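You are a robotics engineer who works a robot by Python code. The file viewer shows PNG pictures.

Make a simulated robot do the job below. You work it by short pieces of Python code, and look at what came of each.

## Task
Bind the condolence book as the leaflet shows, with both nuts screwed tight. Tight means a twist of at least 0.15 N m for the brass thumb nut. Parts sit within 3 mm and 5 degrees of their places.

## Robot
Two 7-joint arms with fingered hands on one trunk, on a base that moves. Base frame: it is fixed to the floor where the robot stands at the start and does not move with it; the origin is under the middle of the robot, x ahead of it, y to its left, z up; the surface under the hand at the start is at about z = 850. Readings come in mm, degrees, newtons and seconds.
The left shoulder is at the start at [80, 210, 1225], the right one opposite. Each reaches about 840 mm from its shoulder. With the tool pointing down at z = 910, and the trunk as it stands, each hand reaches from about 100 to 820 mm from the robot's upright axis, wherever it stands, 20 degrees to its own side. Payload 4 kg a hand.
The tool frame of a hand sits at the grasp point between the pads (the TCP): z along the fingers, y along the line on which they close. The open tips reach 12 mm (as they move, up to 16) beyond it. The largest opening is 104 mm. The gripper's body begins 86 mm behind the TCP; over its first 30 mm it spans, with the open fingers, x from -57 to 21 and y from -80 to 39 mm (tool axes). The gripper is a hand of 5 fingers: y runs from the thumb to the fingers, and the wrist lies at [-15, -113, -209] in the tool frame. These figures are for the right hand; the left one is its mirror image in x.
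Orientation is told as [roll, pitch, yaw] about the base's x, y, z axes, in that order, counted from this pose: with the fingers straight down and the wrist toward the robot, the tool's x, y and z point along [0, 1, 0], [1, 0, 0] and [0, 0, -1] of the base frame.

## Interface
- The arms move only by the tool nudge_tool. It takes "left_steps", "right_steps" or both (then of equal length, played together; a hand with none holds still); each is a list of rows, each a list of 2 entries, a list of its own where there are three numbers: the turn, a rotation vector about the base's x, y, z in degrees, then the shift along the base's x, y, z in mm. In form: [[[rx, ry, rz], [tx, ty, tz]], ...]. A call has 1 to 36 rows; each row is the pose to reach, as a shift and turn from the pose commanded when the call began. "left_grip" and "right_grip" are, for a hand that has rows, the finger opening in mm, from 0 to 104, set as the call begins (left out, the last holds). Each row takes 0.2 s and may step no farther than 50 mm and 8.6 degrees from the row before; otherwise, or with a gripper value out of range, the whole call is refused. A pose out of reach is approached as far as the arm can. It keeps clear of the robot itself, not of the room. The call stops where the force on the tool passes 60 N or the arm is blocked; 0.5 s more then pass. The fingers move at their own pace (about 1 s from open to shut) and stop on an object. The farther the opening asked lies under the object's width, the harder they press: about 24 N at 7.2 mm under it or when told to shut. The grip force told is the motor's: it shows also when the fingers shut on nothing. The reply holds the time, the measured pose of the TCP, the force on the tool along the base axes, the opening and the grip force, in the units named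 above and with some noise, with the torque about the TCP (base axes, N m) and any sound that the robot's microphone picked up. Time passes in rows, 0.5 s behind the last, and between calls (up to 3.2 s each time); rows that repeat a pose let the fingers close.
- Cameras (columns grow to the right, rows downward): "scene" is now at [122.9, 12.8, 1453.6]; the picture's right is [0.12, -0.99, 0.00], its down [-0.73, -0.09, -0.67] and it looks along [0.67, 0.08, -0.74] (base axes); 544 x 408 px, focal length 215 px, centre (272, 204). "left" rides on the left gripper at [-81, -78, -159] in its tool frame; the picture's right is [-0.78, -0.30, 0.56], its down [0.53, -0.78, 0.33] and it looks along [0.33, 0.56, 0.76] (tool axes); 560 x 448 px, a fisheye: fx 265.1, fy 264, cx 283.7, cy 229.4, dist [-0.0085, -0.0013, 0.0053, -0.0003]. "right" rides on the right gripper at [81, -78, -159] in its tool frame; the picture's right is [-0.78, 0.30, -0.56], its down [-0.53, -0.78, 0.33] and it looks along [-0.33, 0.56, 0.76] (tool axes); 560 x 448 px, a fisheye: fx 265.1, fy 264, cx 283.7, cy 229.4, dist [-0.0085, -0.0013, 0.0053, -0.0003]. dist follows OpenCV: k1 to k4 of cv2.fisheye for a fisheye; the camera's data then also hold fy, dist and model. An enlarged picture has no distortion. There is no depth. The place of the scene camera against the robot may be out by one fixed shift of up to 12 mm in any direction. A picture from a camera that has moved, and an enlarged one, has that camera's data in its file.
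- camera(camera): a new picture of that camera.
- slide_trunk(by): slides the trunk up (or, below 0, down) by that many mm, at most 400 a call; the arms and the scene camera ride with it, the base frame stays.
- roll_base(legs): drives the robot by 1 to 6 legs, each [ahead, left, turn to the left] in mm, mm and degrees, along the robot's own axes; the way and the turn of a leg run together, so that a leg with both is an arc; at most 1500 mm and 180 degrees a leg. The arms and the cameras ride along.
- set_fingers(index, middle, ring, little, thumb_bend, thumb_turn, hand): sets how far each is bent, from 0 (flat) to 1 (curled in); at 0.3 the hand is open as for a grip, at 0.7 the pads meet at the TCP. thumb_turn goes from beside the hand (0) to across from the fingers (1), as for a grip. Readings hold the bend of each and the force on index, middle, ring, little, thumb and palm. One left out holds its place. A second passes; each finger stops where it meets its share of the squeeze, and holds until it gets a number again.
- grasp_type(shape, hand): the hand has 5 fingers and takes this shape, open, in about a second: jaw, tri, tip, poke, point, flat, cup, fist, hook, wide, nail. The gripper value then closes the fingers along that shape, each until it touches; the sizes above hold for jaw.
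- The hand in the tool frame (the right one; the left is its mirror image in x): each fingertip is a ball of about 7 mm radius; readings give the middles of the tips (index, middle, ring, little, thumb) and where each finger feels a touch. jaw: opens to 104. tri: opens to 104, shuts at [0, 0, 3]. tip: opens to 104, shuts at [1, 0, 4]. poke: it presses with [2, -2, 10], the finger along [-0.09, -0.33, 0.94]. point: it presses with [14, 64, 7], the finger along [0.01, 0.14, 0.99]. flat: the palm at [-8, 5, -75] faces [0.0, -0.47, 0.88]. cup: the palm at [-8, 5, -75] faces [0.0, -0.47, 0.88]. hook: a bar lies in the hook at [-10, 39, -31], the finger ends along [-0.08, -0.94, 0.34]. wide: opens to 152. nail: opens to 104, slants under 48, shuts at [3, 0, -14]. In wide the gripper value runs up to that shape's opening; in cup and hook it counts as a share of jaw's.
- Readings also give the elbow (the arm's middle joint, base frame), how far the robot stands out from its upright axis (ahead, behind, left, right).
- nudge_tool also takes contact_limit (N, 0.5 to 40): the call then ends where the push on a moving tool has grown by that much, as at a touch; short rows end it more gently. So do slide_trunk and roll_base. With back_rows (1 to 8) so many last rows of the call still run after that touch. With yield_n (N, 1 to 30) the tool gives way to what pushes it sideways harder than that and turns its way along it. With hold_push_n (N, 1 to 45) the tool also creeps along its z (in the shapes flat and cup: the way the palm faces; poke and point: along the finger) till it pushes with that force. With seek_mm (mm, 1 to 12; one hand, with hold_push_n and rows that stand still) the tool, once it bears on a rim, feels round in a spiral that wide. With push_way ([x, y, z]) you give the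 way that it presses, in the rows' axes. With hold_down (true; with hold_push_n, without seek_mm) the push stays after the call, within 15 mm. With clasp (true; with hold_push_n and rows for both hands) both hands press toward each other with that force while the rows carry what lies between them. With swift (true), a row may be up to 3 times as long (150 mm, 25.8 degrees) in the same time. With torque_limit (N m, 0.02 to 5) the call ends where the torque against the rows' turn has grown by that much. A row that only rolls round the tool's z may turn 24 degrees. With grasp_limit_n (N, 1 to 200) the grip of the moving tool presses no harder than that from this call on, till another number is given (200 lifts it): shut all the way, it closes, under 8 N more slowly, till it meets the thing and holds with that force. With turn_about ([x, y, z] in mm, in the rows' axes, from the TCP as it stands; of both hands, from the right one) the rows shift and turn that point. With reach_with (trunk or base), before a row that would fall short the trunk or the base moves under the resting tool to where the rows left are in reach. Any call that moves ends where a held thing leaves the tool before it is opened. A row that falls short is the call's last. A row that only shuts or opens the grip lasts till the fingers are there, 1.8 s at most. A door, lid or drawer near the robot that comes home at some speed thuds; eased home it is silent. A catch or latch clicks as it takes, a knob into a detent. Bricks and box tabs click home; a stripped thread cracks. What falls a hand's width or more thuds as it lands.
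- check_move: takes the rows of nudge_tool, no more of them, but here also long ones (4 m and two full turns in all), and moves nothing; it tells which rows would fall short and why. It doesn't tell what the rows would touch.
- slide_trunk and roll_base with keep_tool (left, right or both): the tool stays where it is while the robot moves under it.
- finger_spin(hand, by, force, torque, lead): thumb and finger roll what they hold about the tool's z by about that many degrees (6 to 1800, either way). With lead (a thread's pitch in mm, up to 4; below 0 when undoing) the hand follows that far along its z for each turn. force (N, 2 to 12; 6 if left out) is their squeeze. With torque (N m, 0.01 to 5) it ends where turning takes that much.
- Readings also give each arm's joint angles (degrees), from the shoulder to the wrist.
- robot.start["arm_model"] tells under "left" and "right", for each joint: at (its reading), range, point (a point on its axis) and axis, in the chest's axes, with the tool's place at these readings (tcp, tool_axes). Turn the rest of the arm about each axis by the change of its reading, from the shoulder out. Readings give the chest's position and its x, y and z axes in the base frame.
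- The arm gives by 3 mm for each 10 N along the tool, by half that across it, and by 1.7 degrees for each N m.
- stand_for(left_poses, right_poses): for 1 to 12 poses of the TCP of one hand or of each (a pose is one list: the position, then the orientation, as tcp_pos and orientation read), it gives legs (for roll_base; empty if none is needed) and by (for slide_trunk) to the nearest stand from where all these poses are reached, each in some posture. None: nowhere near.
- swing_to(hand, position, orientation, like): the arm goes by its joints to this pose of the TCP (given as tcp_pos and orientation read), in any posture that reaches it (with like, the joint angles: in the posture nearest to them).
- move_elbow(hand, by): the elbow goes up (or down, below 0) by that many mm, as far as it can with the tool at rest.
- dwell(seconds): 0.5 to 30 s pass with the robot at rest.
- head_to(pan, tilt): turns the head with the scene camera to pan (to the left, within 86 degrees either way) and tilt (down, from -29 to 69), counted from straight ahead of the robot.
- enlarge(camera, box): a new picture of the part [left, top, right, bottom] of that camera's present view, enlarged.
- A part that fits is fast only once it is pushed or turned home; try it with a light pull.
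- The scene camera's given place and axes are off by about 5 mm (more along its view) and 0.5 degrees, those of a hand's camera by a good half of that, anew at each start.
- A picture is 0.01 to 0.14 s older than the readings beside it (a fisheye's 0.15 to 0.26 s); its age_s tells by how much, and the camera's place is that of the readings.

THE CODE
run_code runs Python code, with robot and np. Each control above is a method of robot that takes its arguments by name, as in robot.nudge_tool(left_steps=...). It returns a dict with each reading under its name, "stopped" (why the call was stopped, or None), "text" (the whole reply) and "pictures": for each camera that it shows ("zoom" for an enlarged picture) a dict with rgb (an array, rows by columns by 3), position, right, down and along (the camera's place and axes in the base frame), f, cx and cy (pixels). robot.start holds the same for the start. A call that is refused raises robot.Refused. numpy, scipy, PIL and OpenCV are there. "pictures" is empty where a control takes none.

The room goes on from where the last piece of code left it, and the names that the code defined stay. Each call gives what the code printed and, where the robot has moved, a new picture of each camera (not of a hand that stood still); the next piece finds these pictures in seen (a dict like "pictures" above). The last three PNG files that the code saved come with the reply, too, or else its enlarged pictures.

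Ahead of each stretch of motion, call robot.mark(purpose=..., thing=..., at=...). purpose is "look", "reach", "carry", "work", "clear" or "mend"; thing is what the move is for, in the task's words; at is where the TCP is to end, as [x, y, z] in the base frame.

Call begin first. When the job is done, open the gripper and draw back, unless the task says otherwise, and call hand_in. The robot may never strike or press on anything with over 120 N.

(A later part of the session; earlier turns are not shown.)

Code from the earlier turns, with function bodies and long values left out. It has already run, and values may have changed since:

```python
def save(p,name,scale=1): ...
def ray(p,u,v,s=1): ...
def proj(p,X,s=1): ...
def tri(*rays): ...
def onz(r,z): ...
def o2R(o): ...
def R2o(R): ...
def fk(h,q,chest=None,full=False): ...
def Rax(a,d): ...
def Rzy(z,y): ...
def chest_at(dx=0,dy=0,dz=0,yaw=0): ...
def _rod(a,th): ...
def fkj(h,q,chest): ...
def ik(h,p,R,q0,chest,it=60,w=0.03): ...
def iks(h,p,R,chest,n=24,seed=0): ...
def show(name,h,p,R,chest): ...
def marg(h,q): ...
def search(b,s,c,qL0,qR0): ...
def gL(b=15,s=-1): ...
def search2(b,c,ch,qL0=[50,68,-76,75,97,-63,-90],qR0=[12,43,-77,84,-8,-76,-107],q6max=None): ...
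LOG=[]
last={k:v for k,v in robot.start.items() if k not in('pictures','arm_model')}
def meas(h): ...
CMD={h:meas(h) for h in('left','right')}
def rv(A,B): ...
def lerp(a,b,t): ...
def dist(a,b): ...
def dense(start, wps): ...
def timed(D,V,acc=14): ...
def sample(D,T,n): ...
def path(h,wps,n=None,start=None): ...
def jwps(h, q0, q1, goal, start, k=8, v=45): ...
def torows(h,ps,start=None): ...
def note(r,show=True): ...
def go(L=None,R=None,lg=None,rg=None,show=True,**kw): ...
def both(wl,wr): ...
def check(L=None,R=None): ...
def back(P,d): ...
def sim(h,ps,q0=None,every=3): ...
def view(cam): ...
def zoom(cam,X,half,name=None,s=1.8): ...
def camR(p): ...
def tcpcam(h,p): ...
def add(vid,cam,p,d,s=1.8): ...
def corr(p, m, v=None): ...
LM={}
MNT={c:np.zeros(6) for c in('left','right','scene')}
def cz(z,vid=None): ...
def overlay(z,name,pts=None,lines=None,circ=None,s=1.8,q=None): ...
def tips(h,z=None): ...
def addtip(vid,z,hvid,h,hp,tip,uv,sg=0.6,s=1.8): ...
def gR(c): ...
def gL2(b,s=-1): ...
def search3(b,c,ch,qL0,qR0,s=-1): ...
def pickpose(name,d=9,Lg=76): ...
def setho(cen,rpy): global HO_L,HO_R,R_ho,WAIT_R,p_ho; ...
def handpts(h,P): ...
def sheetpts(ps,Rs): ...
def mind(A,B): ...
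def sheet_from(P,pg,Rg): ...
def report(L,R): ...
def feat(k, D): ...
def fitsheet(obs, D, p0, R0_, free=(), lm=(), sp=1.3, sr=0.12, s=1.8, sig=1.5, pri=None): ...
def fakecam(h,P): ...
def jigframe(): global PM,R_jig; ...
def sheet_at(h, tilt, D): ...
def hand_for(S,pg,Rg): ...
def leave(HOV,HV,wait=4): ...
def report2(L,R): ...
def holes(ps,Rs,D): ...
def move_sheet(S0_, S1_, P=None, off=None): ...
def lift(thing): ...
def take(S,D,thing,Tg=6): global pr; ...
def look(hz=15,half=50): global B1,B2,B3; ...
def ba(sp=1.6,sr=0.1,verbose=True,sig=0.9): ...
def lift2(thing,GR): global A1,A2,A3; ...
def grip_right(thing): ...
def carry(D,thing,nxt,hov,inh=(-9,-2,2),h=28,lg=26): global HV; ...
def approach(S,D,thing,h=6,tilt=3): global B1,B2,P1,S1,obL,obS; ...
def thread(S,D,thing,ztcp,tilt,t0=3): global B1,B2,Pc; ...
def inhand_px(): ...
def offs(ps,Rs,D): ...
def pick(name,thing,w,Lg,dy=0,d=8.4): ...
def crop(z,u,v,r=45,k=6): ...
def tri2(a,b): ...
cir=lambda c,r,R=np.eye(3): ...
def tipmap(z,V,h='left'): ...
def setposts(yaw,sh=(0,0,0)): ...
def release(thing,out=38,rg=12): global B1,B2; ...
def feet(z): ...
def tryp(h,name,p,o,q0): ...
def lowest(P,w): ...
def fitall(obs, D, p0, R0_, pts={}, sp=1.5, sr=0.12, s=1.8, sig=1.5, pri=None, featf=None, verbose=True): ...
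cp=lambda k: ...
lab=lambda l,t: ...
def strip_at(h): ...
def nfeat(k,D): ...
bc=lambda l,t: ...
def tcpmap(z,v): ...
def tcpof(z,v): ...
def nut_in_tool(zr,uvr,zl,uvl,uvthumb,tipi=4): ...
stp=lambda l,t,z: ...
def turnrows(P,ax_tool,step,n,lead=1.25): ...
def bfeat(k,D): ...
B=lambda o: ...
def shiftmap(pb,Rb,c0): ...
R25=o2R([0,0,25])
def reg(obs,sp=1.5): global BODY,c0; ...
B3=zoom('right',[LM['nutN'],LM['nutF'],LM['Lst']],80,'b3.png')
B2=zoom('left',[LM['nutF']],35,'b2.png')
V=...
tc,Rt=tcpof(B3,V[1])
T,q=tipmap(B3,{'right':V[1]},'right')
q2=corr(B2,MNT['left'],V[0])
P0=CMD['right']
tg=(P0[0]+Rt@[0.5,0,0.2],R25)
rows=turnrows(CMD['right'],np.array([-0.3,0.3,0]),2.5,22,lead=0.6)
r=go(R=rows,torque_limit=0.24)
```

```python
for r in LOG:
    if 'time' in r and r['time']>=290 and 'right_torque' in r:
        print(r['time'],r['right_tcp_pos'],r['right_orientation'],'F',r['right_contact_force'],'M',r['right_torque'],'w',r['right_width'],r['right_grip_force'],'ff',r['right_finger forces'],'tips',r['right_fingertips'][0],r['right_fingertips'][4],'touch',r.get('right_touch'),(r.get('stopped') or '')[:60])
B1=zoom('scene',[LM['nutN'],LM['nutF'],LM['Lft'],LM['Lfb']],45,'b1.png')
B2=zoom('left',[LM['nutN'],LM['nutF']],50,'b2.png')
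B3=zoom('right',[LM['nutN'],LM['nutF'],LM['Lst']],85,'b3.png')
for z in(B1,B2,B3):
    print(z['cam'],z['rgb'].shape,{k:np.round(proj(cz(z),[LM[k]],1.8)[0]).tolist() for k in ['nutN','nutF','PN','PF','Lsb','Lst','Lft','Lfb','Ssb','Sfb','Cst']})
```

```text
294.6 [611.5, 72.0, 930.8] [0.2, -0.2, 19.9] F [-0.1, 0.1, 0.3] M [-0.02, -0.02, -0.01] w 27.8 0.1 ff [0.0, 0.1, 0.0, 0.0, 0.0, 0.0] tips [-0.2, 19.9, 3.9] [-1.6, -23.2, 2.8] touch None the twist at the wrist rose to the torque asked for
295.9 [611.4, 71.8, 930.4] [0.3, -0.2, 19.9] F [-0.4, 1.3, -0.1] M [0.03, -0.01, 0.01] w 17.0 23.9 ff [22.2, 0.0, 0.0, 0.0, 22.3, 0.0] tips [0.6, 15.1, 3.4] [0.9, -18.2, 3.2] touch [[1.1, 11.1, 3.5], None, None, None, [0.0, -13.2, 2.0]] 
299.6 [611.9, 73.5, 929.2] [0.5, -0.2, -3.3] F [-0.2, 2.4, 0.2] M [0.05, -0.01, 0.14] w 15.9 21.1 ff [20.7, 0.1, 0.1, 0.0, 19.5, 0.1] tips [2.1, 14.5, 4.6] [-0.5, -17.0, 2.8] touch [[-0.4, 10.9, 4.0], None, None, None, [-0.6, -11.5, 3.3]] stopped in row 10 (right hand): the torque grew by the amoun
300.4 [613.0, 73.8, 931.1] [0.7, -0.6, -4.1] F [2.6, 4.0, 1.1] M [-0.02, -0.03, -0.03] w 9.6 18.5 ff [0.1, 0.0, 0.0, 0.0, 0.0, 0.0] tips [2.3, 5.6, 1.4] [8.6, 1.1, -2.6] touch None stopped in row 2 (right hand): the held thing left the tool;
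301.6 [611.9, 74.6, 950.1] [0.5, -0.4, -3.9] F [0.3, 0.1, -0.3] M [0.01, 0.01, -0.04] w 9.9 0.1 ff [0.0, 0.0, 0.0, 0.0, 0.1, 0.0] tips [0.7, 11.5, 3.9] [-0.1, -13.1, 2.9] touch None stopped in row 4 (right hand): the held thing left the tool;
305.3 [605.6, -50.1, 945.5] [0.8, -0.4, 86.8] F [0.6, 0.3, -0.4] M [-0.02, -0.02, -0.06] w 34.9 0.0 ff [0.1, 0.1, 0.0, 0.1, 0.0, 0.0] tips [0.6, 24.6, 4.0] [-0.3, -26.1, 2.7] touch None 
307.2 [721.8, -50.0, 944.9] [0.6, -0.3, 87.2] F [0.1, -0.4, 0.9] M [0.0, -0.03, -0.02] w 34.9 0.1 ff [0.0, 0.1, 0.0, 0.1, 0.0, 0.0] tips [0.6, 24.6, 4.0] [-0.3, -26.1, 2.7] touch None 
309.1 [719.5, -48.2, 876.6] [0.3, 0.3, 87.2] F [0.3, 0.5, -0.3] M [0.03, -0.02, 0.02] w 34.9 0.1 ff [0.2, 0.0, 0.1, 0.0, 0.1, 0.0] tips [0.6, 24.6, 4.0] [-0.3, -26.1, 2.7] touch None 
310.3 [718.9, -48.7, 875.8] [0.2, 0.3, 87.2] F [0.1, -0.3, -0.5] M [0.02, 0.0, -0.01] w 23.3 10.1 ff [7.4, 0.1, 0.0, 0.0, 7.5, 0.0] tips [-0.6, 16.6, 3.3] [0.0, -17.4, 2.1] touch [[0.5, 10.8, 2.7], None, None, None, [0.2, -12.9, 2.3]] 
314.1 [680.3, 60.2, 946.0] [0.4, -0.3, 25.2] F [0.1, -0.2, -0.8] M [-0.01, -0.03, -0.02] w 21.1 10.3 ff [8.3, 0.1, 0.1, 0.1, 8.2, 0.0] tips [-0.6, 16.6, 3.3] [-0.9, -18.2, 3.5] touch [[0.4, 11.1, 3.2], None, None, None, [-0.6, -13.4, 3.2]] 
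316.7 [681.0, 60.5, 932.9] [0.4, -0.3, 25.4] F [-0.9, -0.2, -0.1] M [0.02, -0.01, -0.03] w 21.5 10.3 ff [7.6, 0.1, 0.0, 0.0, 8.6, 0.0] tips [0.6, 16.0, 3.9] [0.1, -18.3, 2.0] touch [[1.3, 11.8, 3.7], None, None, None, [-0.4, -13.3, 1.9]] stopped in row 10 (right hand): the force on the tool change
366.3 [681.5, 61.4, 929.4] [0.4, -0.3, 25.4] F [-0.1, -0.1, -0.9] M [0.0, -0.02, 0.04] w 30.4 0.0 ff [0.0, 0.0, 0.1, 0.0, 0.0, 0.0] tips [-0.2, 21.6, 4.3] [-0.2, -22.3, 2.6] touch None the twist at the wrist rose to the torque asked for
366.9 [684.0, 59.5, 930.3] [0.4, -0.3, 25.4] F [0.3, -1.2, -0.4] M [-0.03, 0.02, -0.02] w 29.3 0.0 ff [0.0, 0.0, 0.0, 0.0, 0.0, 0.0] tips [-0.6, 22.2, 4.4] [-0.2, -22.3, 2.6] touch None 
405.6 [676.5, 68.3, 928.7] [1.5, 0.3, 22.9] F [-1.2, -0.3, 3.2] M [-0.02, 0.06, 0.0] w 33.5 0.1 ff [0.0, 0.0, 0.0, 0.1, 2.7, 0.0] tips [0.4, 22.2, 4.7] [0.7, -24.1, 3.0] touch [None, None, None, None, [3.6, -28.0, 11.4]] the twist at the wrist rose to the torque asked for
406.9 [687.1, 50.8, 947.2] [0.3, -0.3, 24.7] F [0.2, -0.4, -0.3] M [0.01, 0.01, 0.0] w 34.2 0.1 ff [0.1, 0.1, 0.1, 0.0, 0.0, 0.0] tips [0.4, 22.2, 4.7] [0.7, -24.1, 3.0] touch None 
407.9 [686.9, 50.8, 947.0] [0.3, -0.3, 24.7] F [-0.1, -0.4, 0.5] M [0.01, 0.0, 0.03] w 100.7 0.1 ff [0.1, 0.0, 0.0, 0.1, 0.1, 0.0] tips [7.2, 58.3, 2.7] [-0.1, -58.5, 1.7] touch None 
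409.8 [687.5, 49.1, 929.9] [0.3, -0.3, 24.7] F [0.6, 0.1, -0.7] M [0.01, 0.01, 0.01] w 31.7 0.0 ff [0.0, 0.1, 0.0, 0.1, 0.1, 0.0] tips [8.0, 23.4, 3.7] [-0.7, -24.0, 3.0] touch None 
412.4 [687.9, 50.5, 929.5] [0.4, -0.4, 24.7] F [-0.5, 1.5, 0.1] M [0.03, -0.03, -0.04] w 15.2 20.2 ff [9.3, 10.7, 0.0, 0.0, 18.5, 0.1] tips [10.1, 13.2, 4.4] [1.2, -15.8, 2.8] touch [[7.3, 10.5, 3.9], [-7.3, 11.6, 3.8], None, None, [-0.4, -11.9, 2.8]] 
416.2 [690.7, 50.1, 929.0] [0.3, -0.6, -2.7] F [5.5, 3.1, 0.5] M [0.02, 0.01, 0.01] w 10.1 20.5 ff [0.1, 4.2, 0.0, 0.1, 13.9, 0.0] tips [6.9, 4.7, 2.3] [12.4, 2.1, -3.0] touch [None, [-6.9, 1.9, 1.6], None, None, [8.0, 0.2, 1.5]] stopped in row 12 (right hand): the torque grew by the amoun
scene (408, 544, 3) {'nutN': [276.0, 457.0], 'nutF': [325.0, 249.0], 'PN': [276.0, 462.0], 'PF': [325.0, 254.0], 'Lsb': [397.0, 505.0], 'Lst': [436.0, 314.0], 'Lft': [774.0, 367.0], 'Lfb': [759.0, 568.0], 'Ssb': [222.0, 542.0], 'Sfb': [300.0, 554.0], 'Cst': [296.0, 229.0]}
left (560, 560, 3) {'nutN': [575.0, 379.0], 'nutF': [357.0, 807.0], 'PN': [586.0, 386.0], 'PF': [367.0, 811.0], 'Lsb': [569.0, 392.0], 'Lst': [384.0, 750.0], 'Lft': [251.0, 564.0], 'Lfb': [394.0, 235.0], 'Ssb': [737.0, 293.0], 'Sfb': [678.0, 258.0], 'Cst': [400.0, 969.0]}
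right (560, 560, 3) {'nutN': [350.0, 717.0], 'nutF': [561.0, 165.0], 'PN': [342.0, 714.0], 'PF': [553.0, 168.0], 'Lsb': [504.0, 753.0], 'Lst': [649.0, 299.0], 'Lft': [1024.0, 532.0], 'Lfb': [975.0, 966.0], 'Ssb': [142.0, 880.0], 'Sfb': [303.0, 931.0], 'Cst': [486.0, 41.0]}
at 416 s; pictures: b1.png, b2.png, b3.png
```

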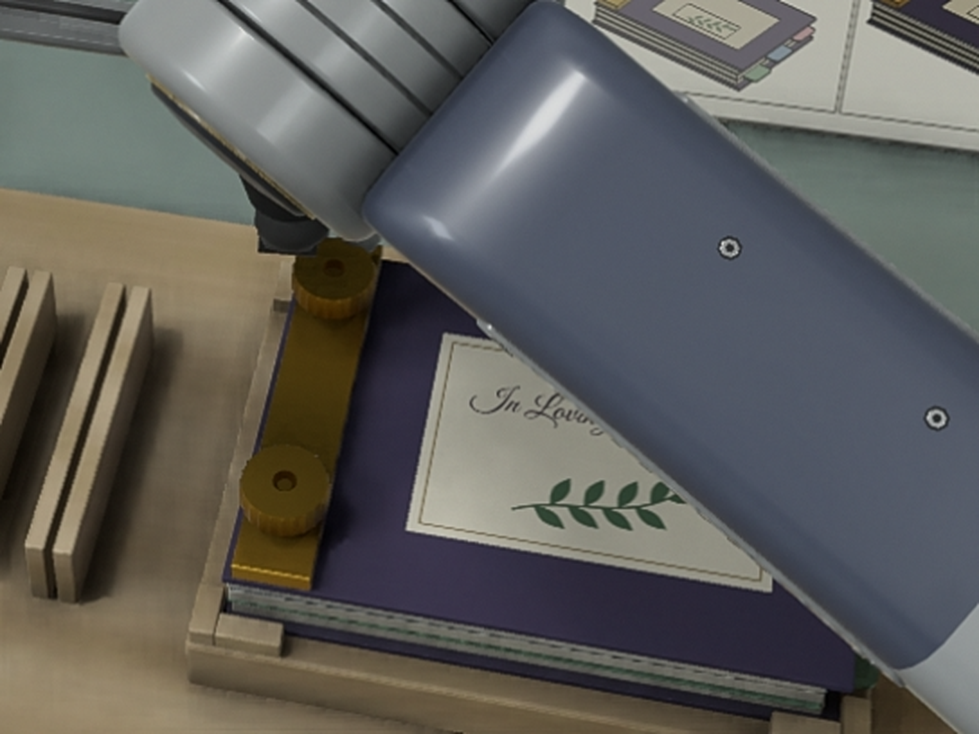

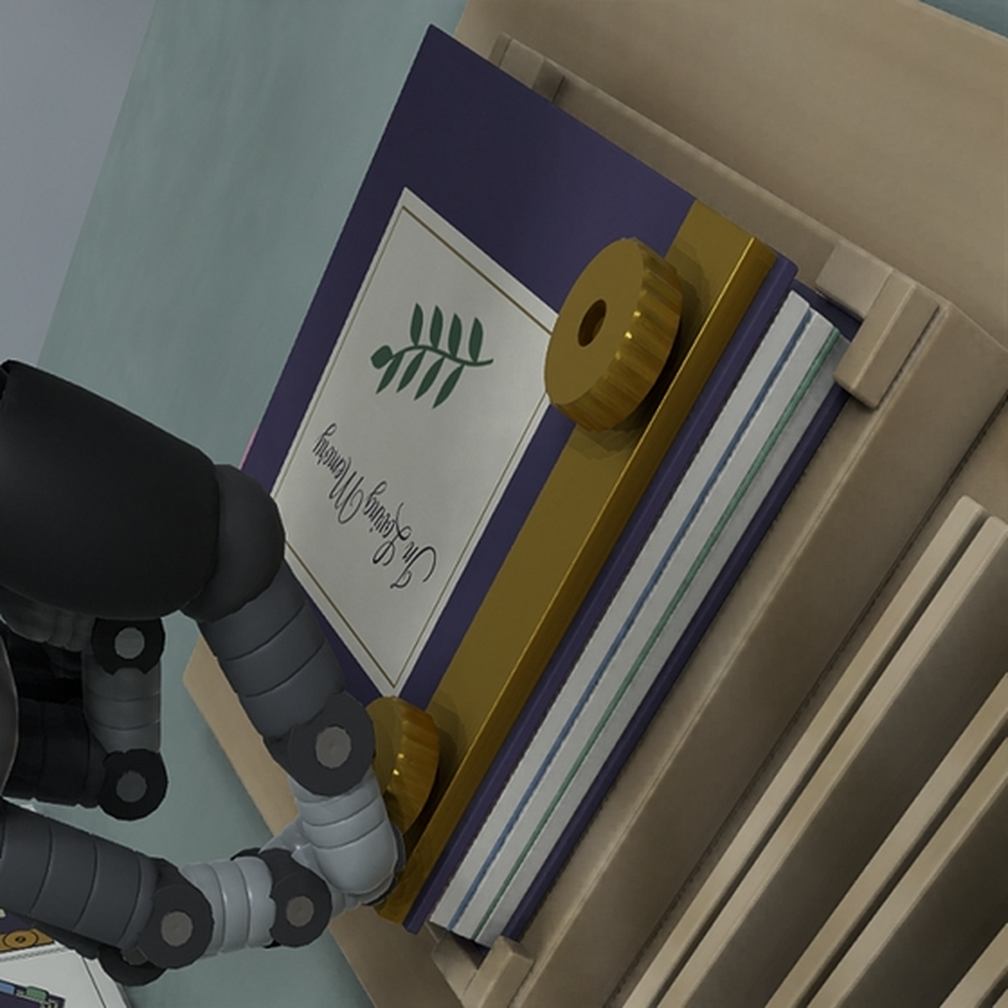

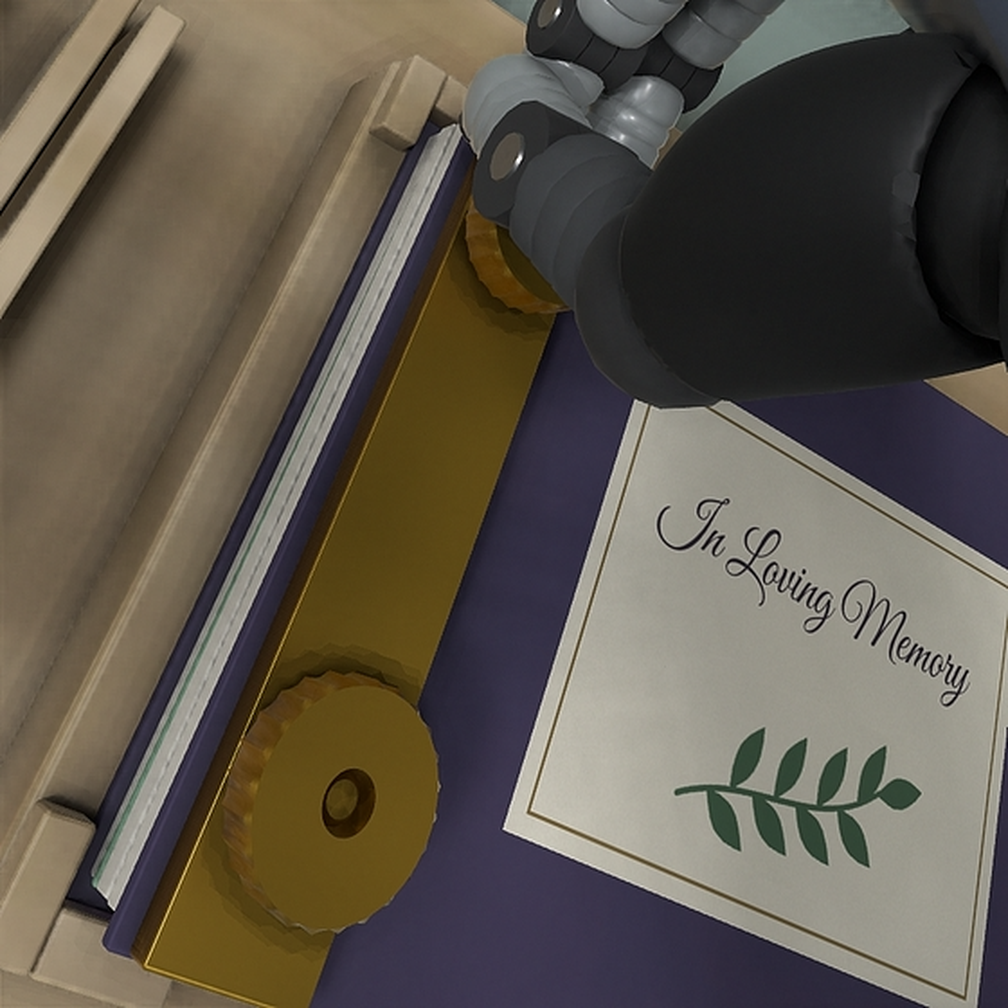

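```python
P0=CMD['right']
robot.mark(purpose='mend',thing='far thumb nut',at=[691,51,946])
Rg=o2R([0,0,8])
ps=[(P0[0]+np.array(d),lerp(P0,(P0[0],Rg),f)[1]) for d,f in(((2,1.2,1),0),((3.5,2,5),.1),((3.5,2,11),.45),((2,1,16),.85),((1,0.5,17),1))]
go(R=ps);print(last['right_fingertips'])
B1=zoom('scene',[LM['nutN'],LM['nutF'],LM['Lft'],LM['Lfb']],45,'b1.png')
B2=zoom('left',[LM['nutN'],LM['nutF']],50,'b2.png')
B3=zoom('right',[LM['nutN'],LM['nutF'],LM['Lst']],85,'b3.png')
for z in(B1,B2,B3):
    print(z['cam'],z['rgb'].shape,{k:np.round(proj(cz(z),[LM[k]],1.8)[0]).tolist() for k in ['nutN','nutF','PN','PF','Lsb','Lst','Lft','Lfb','Ssb','Sfb','Cst']})
```

```text
STOPPED stopped in row 5 (right hand): the held thing left the tool; the commanded pose is now the measured one
left [758.6 285.  998.3] err [-2.07  1.1   0.72] [-0.11 -0.09 -0.3 ] F [-0.5, 0.1, 0.4] M [0.0, 0.01, -0.01] w 27.6 0.0 ff [0.0, 0.0, 0.1, 0.0, 0.0, 0.0] q [  38.   70.  -46.   48.   85.  -87. -104.]
right [690.1  52.6 943.3] err [-1.6  2.  -2.7] [-0.4  -0.04 -3.7 ] F [0.2, 0.7, 0.5] M [-0.01, 0.04, -0.04] w 0.2 19.7 ff [0.0, 0.1, 0.0, 0.0, 0.0, 0.0] q [ -3.  55. -53.  75.  15. -85.  49.]
t 417.7 [118.8, 1.5, 1224.0] {"right joints allow a turn about the tool's z of": [80.0, -120.0], 'stopped in row 5 (right hand)': 'the held thing left the tool; the commanded pose is now the measured one'}
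[[7.1, 6.0, 4.6], [-11.0, -4.2, -1.4], [-25.3, -4.7, -65.6], [-36.8, -5.7, -69.8], [11.4, 2.8, -0.4]]
scene (408, 544, 3) {'nutN': [279.0, 459.0], 'nutF': [328.0, 254.0], 'PN': [279.0, 464.0], 'PF': [328.0, 259.0], 'Lsb': [399.0, 507.0], 'Lst': [437.0, 318.0], 'Lft': [773.0, 370.0], 'Lfb': [758.0, 569.0], 'Ssb': [225.0, 544.0], 'Sfb': [302.0, 555.0], 'Cst': [298.0, 234.0]}
left (560, 560, 3) {'nutN': [570.0, 385.0], 'nutF': [353.0, 810.0], 'PN': [580.0, 392.0], 'PF': [363.0, 814.0], 'Lsb': [564.0, 397.0], 'Lst': [380.0, 754.0], 'Lft': [249.0, 570.0], 'Lfb': [391.0, 242.0], 'Ssb': [731.0, 299.0], 'Sfb': [673.0, 265.0], 'Cst': [395.0, 972.0]}
right (560, 560, 3) {'nutN': [348.0, 672.0], 'nutF': [611.0, 195.0], 'PN': [342.0, 670.0], 'PF': [604.0, 197.0], 'Lsb': [494.0, 742.0], 'Lst': [686.0, 337.0], 'Lft': [1032.0, 616.0], 'Lfb': [934.0, 1033.0], 'Ssb': [140.0, 798.0], 'Sfb': [282.0, 873.0], 'Cst': [560.0, 77.0]}
at 418 s; pictures: scene, right, b1.png, b2.png, b3.png
```

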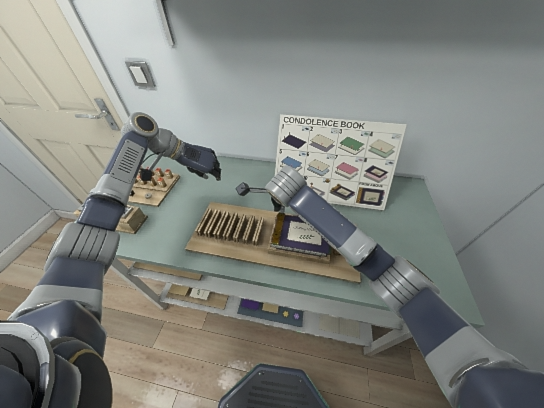

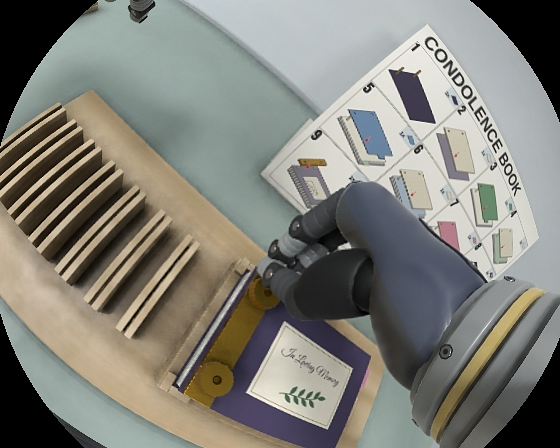

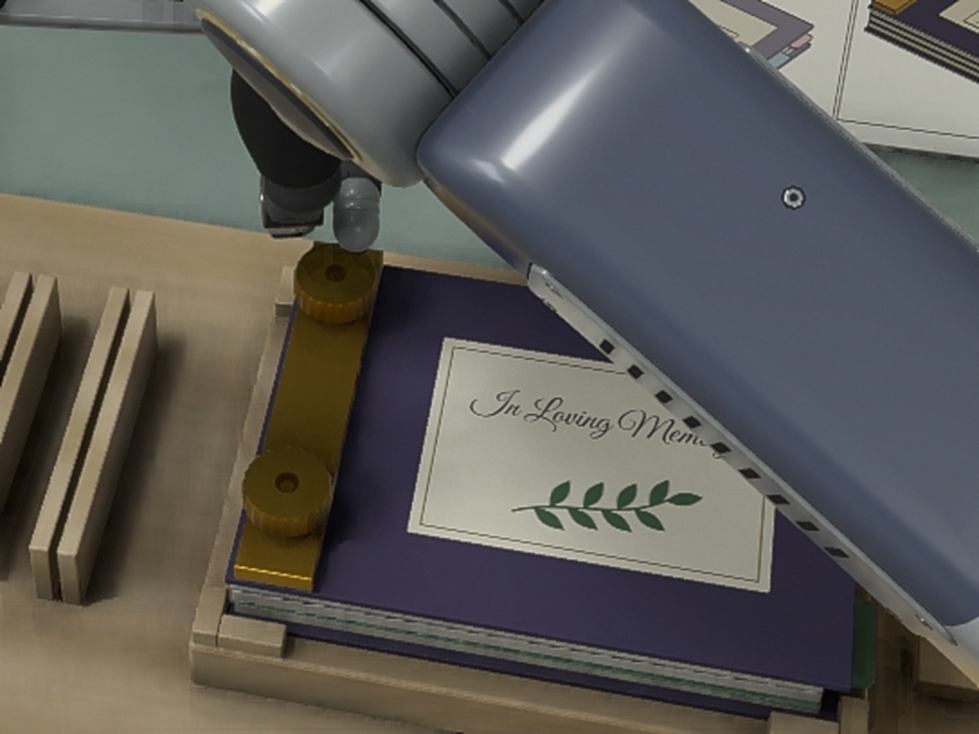

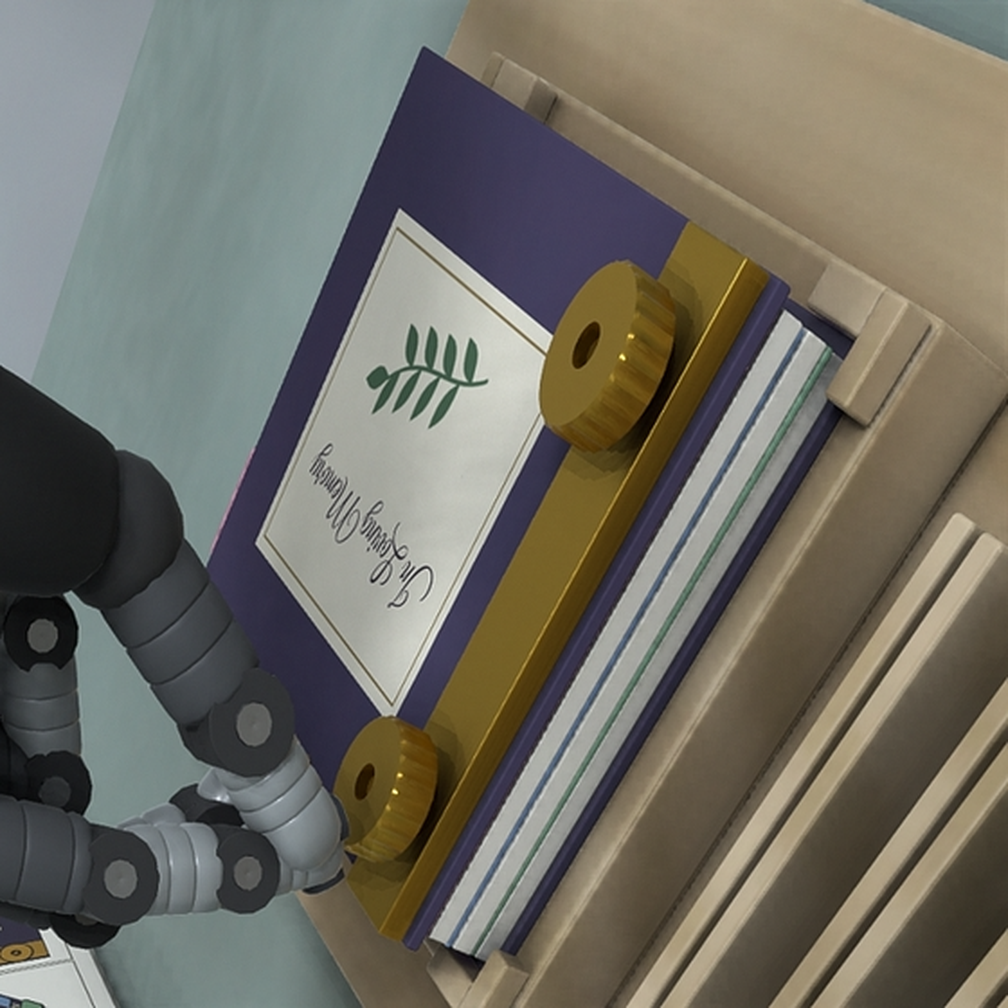

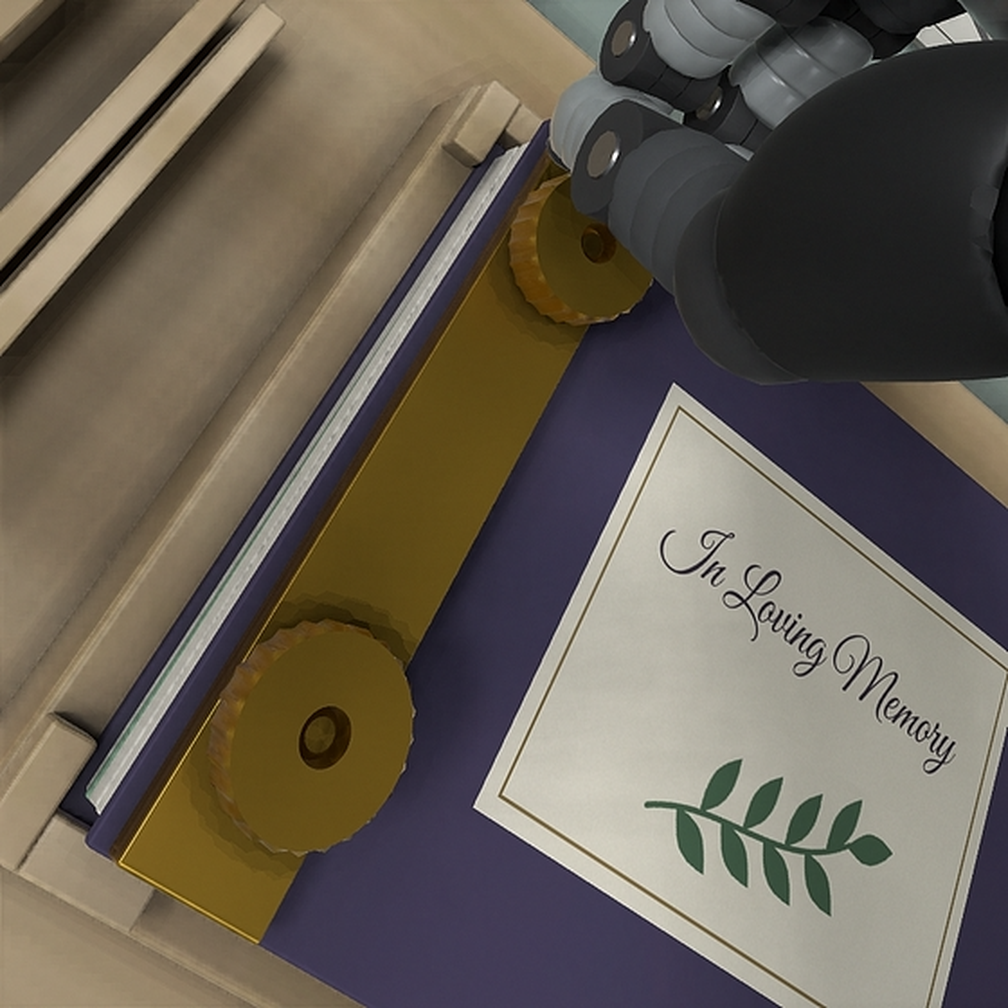

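```python
V=reg([(B1,{'nutN':(287,483),'nutF':(335,273),'Lsb':(408,533),'Lst':(443,337),'Lfb':(769,592)}),(B2,{'nutF':(365,782),'nutN':(586,345),'Lft':(255,543),'Lfb':(398,208)}),(B3,{'nutN':(324,737),'PN':(318,735),'nutF':(599,244),'Lsb':(473,807),'Lst':(673,382),'Sfb':(259,943),'Ssb':(118,861)})])
tc,Rt=tcpof(B3,V[2]);print('tcp',tc,'nutF',LM['nutF'],'nutN',LM['nutN'],'in tool',(LM['nutF']-tc)@Rt, 'meas',meas('right')[0], last['right_orientation'])
```

```text
rms 1.99 [('scene', 'b_Lsb', [-1.1, -2.9]), ('right', 'b_Lsb', [2.1, -5.8]), ('right', 'b_Ssb', [-4.2, 5.6])] sd [1.06 1.18 0.2  0.05 0.05 0.13]
   scene [ 0.47  0.91  0.08  0.12 -0.01 -0.08]
   left [-0.74 -2.03 -0.03  0.13 -0.05 -0.07]
   right [ 0.29  0.85  2.76  0.02 -0.02  0.21]
board [-6.55 -1.37 -0.04] [-0.03  0.   -0.11]
tcp [688.92  53.33 945.12] nutF [680.88  49.18 930.49] nutN [606.12  55.37 930.44] in tool [-3.43 -8.34 14.65] meas [690.1  52.6 943.3] [-0.4, 0.0, 4.3]
at 418 s; pictures: none, as the robot has not moved
```

```python
p,R=meas('right');CMD['right']=(p+[2,1,-0.5],o2R([-0.7,0.3,4.6]));P0=CMD['right']
d=LM['nutF']+[0.1,-0.4,-0.8]-p;print(d)
Rg=o2R([0,0,14])
robot.mark(purpose='mend',thing='far thumb nut',at=[float(round(x)) for x in p+d])
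ps=[(P0[0]+d*[f,f,0]+[0,0,g*d[2]],lerp(P0,(P0[0],Rg),f)[1]) for f,g in((.25,-.05),(.65,-.05),(.92,.08),(1,.4),(1,.75),(1,.95),(1,1))]
go(R=ps,rg=33);print(last['right_fingertips'])
robot.dwell if 0 else None
B2=zoom('left',[LM['nutF']],35,'b2.png')
B3=zoom('right',[LM['nutN'],LM['nutF'],LM['Lst']],85,'b3.png')
for z in(B2,B3):
    print(z['cam'],z['rgb'].shape,{k:np.round(proj(cz(z),[LM[k]],1.8)[0]).tolist() for k in ['nutN','nutF','PN','PF','Lsb','Lst','Lft','Lfb','Ssb','Sfb','Cst','Cft']})
```

```text
[ -9.12  -3.82 -13.61]
left [758.3 284.6 998.7] err [-2.37  0.7   1.12] [-0.02 -0.2  -0.3 ] F [-0.5, 0.4, -0.9] M [0.0, -0.02, 0.04] w 27.6 0.1 ff [0.1, 0.1, 0.1, 0.0, 0.1, 0.0] q [  38.   70.  -46.   48.   85.  -87. -104.]
right [680.8  47.5 929.7] err [-2.18 -2.28  0.51] [ 0.48 -0.29 -0.3 ] F [0.4, 1.0, 0.1] M [0.0, 0.01, -0.05] w 32.6 0.1 ff [0.1, 0.0, 0.1, 0.0, 0.1, 0.1] q [  2.  51. -54.  79.  18. -80.  40.]
t 419.5 [118.6, 1.0, 1224.0] {"right joints allow a turn about the tool's z of": [100.0, -110.0]}
[[8.5, 23.8, 3.7], [-8.2, 23.4, 4.3], [-25.3, -6.7, -55.6], [-37.2, -8.0, -62.0], [-0.8, -24.7, 2.5]]
left (560, 560, 3) {'nutN': [830.0, -140.0], 'nutF': [465.0, 576.0], 'PN': [846.0, -128.0], 'PF': [481.0, 583.0], 'Lsb': [817.0, -112.0], 'Lst': [508.0, 486.0], 'Lft': [287.0, 187.0], 'Lfb': [525.0, -363.0], 'Ssb': [1099.0, -285.0], 'Sfb': [1000.0, -340.0], 'Cst': [534.0, 847.0], 'Cft': [181.0, 293.0]}
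right (560, 560, 3) {'nutN': [308.0, 666.0], 'nutF': [669.0, 215.0], 'PN': [302.0, 665.0], 'PF': [661.0, 218.0], 'Lsb': [461.0, 807.0], 'Lst': [733.0, 401.0], 'Lft': [1095.0, 801.0], 'Lfb': [934.0, 1281.0], 'Ssb': [57.0, 771.0], 'Sfb': [200.0, 895.0], 'Cst': [630.0, 99.0], 'Cft': [1204.0, 756.0]}
at 419 s; pictures: scene, right, b2.png, b3.png
```

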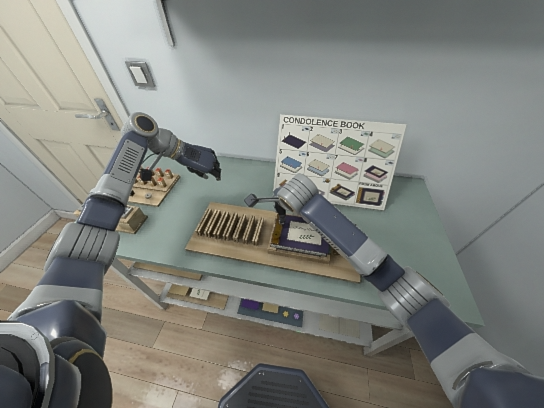

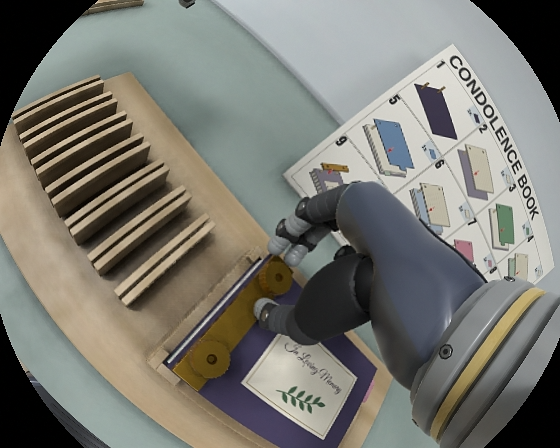

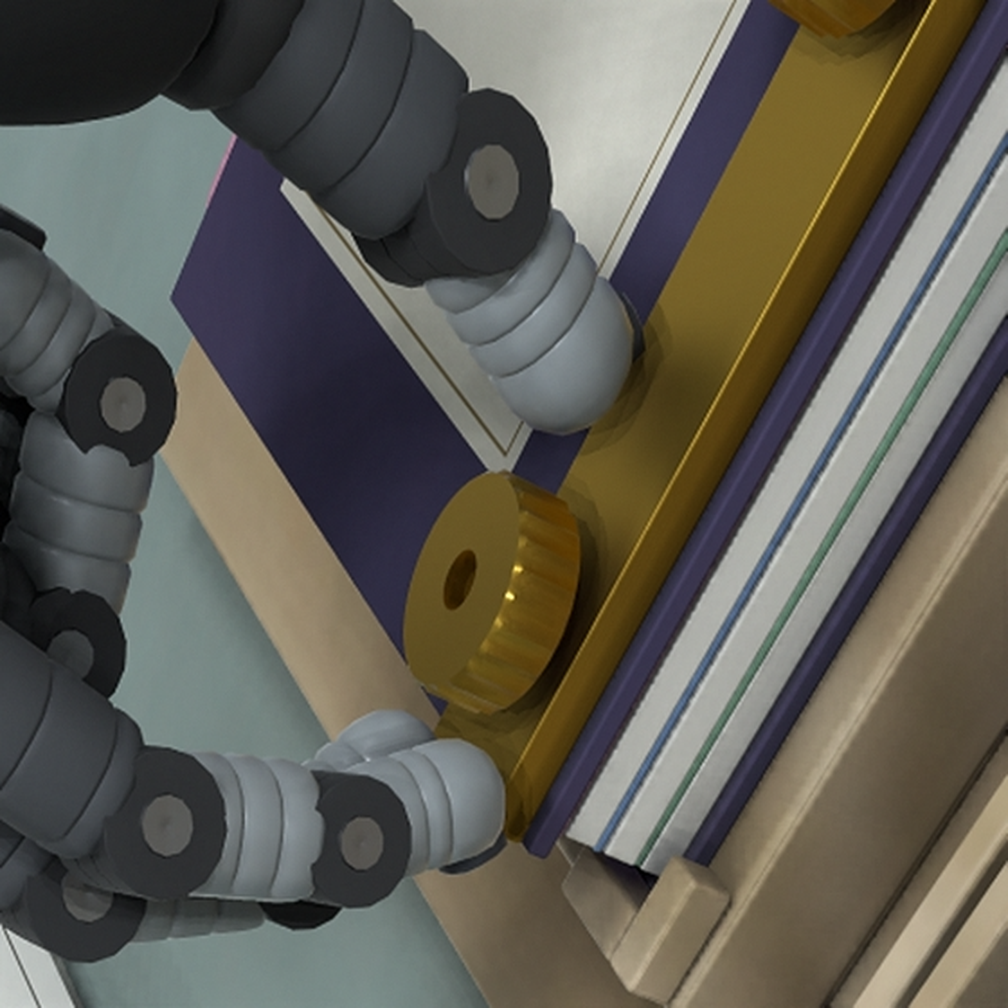

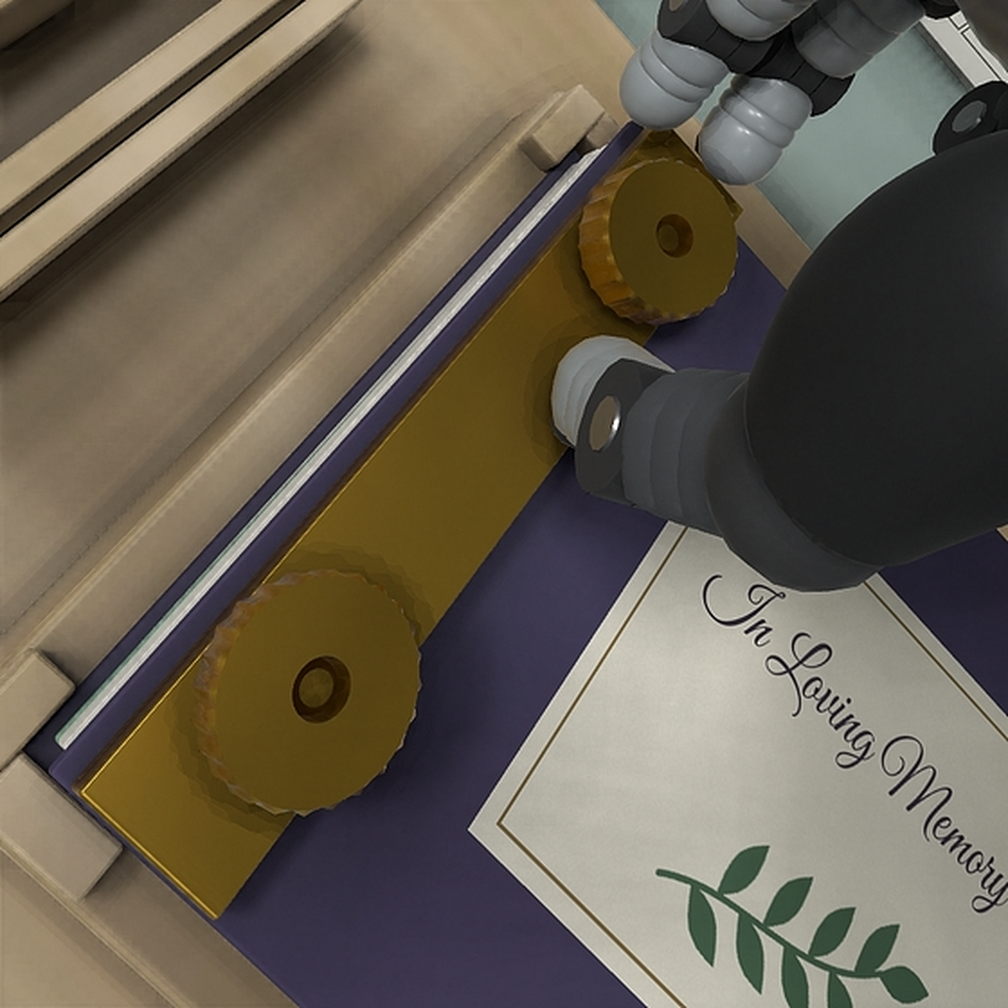

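```python
V=reg([(B2,{'nutF':(460,580),'Cft':(170,298)}),(B3,{'nutN':(321,689),'PN':(315,687),'nutF':(674,236),'PF':(667,238),'Lsb':(468,830),'Sfb':(217,919),'Ssb':(80,796)})])
tc,Rt=tcpof(B3,V[1]);print('tcp',tc,'nutF',LM['nutF'],'in tool',(LM['nutF']-tc)@Rt, 'meas',meas('right')[0])
T,q=tipmap(B3,{'right':V[1]},'right');print(np.round((T-LM['nutF'])@Rt,1))
```

```text
rms 2.08 [('right', 'b_Lsb', [3.6, -4.2]), ('right', 'b_Ssb', [-5.6, -0.0])] sd [1.19 1.56 0.2  0.05 0.05 0.13]
   left [-0.38 -1.69  0.55  0.18  0.02 -0.03]
   right [ 0.38  1.71  1.86  0.07 -0.14  0.02]
board [ 0.05 -1.53 -0.04] [-0.03  0.01  0.19]
tcp [680.23  48.31 930.74] nutF [680.93  47.77 930.49] in tool [-0.69  0.55  0.25] meas [680.8  47.5 929.7]
[[  9.2  23.3   3.4]
 [ -7.5  22.9   4. ]
 [-24.6  -7.3 -55.8]
 [-36.5  -8.7 -62.2]
 [ -0.1 -25.2   2.3]]
at 419 s; pictures: none, as the robot has not moved
```

```python
P0=CMD['right'];tg=(P0[0]+Rt@[-1.0,0.0,0.7],P0[1])
robot.mark(purpose='work',thing='far thumb nut',at=[float(round(x)) for x in meas('right')[0]])
go(R=[tg]*3,rg=15,grasp_limit_n=200);print(last['right_fingertips'],last['right_touch'],last.get('right_mean force'))
Z0=zoom('right',[LM['nutF']],28,'b3.png')
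Z0L=zoom('left',[LM['nutF']],28,'b2.png')
```

```text
left [758.1 284.6 998.7] err [-2.57  0.7   1.12] [-0.12 -0.19 -0.3 ] F [0.1, -0.3, -0.4] M [-0.01, -0.02, -0.03] w 27.6 0.1 ff [0.0, 0.0, 0.0, 0.0, 0.1, 0.1] q [  38.   70.  -46.   48.   85.  -87. -104.]
right [679.4  47.5 929. ] err [-3.82 -1.31  0.52] [ 0.46 -0.2  -0.3 ] F [-1.2, -0.6, -0.7] M [0.0, -0.03, -0.02] w 21.1 22.7 ff [6.3, 6.7, 0.1, 0.0, 14.4, 0.0] q [  2.  51. -54.  79.  18. -80.  40.]
t 420.5 [118.3, 1.0, 1224.0] {'left_mean force': [0.08, 0.18, 0.23], 'right_mean force': [-0.48, -0.18, 1.04], 'right_touch': [[6.7, 10.7, 3.3], [-6.6, 12.7, 2.3], None, None, [0.9, -11.0, 3.1]], "right joints allow a turn about the tool's z of": [100.0, -110.0]}
[[9.0, 16.3, 3.4], [-9.5, 16.3, 2.6], [-25.3, -6.5, -57.8], [-35.9, -7.3, -64.0], [1.0, -15.0, 1.9]] [[6.7, 10.7, 3.3], [-6.6, 12.7, 2.3], None, None, [0.9, -11.0, 3.1]] [-0.48, -0.18, 1.04]
at 420 s; pictures: scene, right, b3.png, b2.png
```

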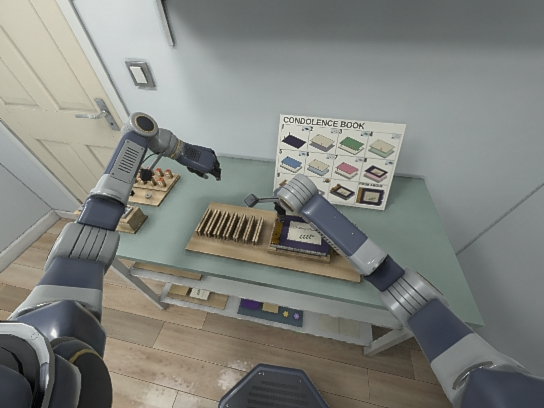

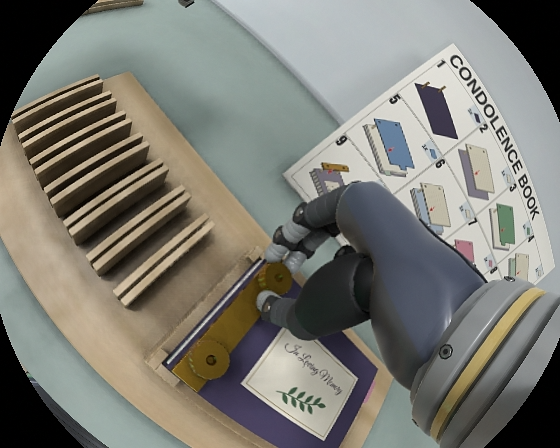

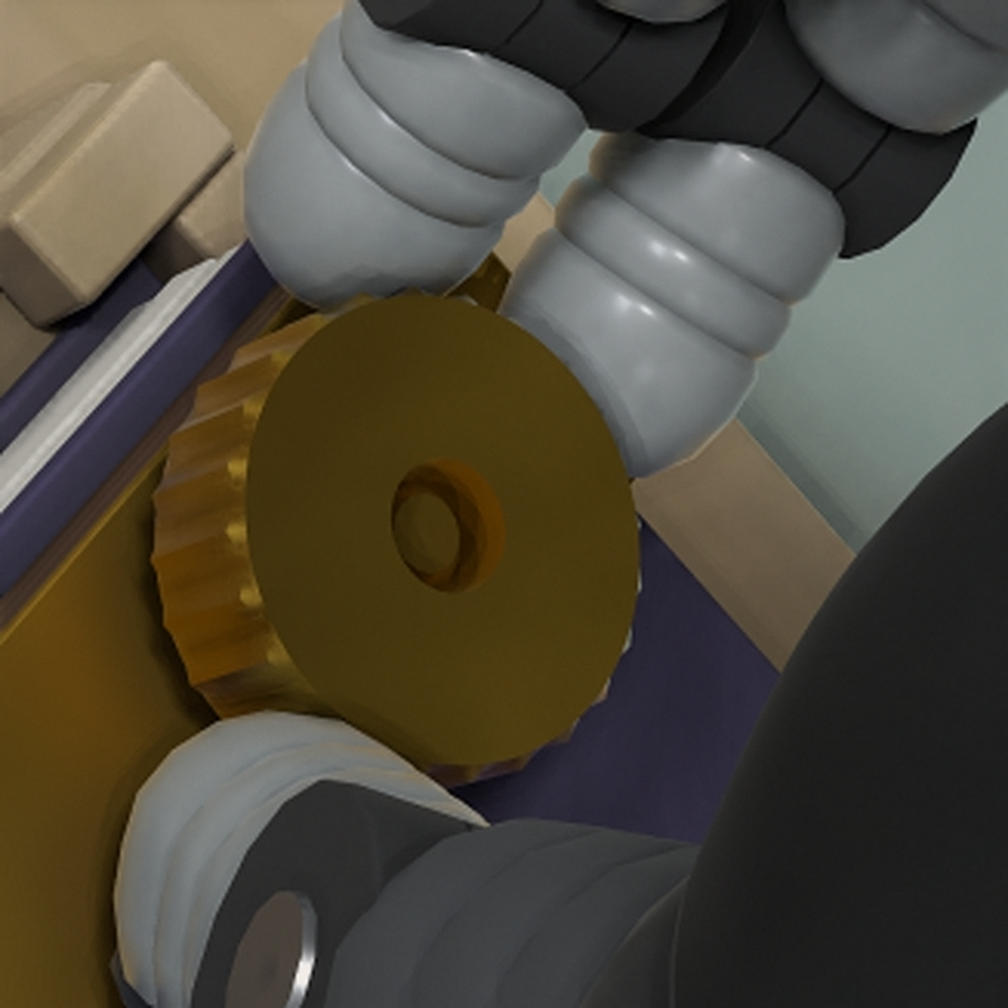

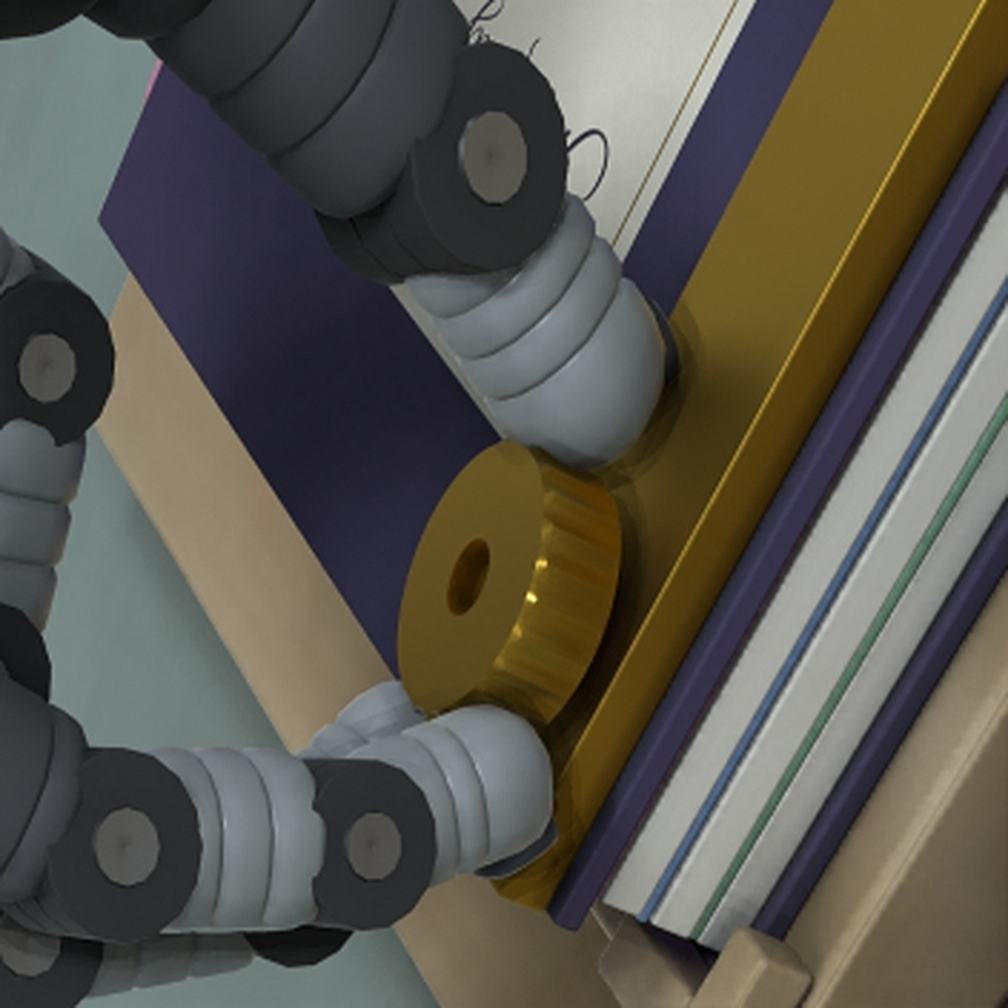

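```python
rows=turnrows(CMD['right'],np.array([0.2,0.8,0]),2.8,12,lead=0.5)
r=go(R=rows,torque_limit=0.21);print(last['right_orientation'],last['right_fingertips'],last['right_touch'])
rF=r
ff=r['right_finger forces']
if r.get('stopped') and 'torque' in r['stopped'] and ff[4]>5 and abs(r['right_touch'][4][0])<6:
    robot.mark(purpose='clear',thing='far thumb nut',at=[float(round(x)) for x in meas('right')[0]+[0,0,17]])
    P0=CMD['right']
    go(R=[(P0[0]+[0,0,z],P0[1]) for z in(0.5,5,12,17)],rg=33)
B2=zoom('left',[LM['nutN'],LM['nutF']],50,'b2.png')
B3=zoom('right',[LM['nutN'],LM['nutF'],LM['Lst']],85,'b3.png')
```

```text
left [758.7 285.1 998.3] err [-1.97  1.2   0.72] [-0.1   0.01 -0.3 ] F [-0.6, 0.5, -0.2] M [0.0, -0.01, -0.01] w 27.6 0.0 ff [0.1, 0.1, 0.0, 0.1, 0.1, 0.1] q [  38.   70.  -46.   48.   85.  -87. -103.]
right [681.6  48.4 929.4] err [-1.52 -0.88  0.97] [ 0.27 -0.73  0.2 ] F [1.9, 4.1, 0.4] M [0.03, 0.01, 0.14] w 18.9 12.3 ff [7.7, 7.2, 0.1, 0.0, 10.3, 0.0] q [-10.  55. -51.  70.   4. -96.  72.]
t 424.4 [118.5, 2.7, 1224.0] {'right_touch': [[5.8, 10.6, 2.8], [-6.7, 12.7, 4.4], None, None, [2.0, -11.4, 2.8]], "right joints allow a turn about the tool's z of": [70.0, -150.0]}
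[0.5, -0.6, -19.4] [[9.0, 14.1, 3.1], [-8.9, 17.2, 3.6], [-24.9, -5.2, -65.1], [-36.6, -5.0, -70.4], [2.2, -15.4, 3.1]] [[5.8, 10.6, 2.8], [-6.7, 12.7, 4.4], None, None, [2.0, -11.4, 2.8]]
at 424 s; pictures: scene, right, b2.png, b3.png
```

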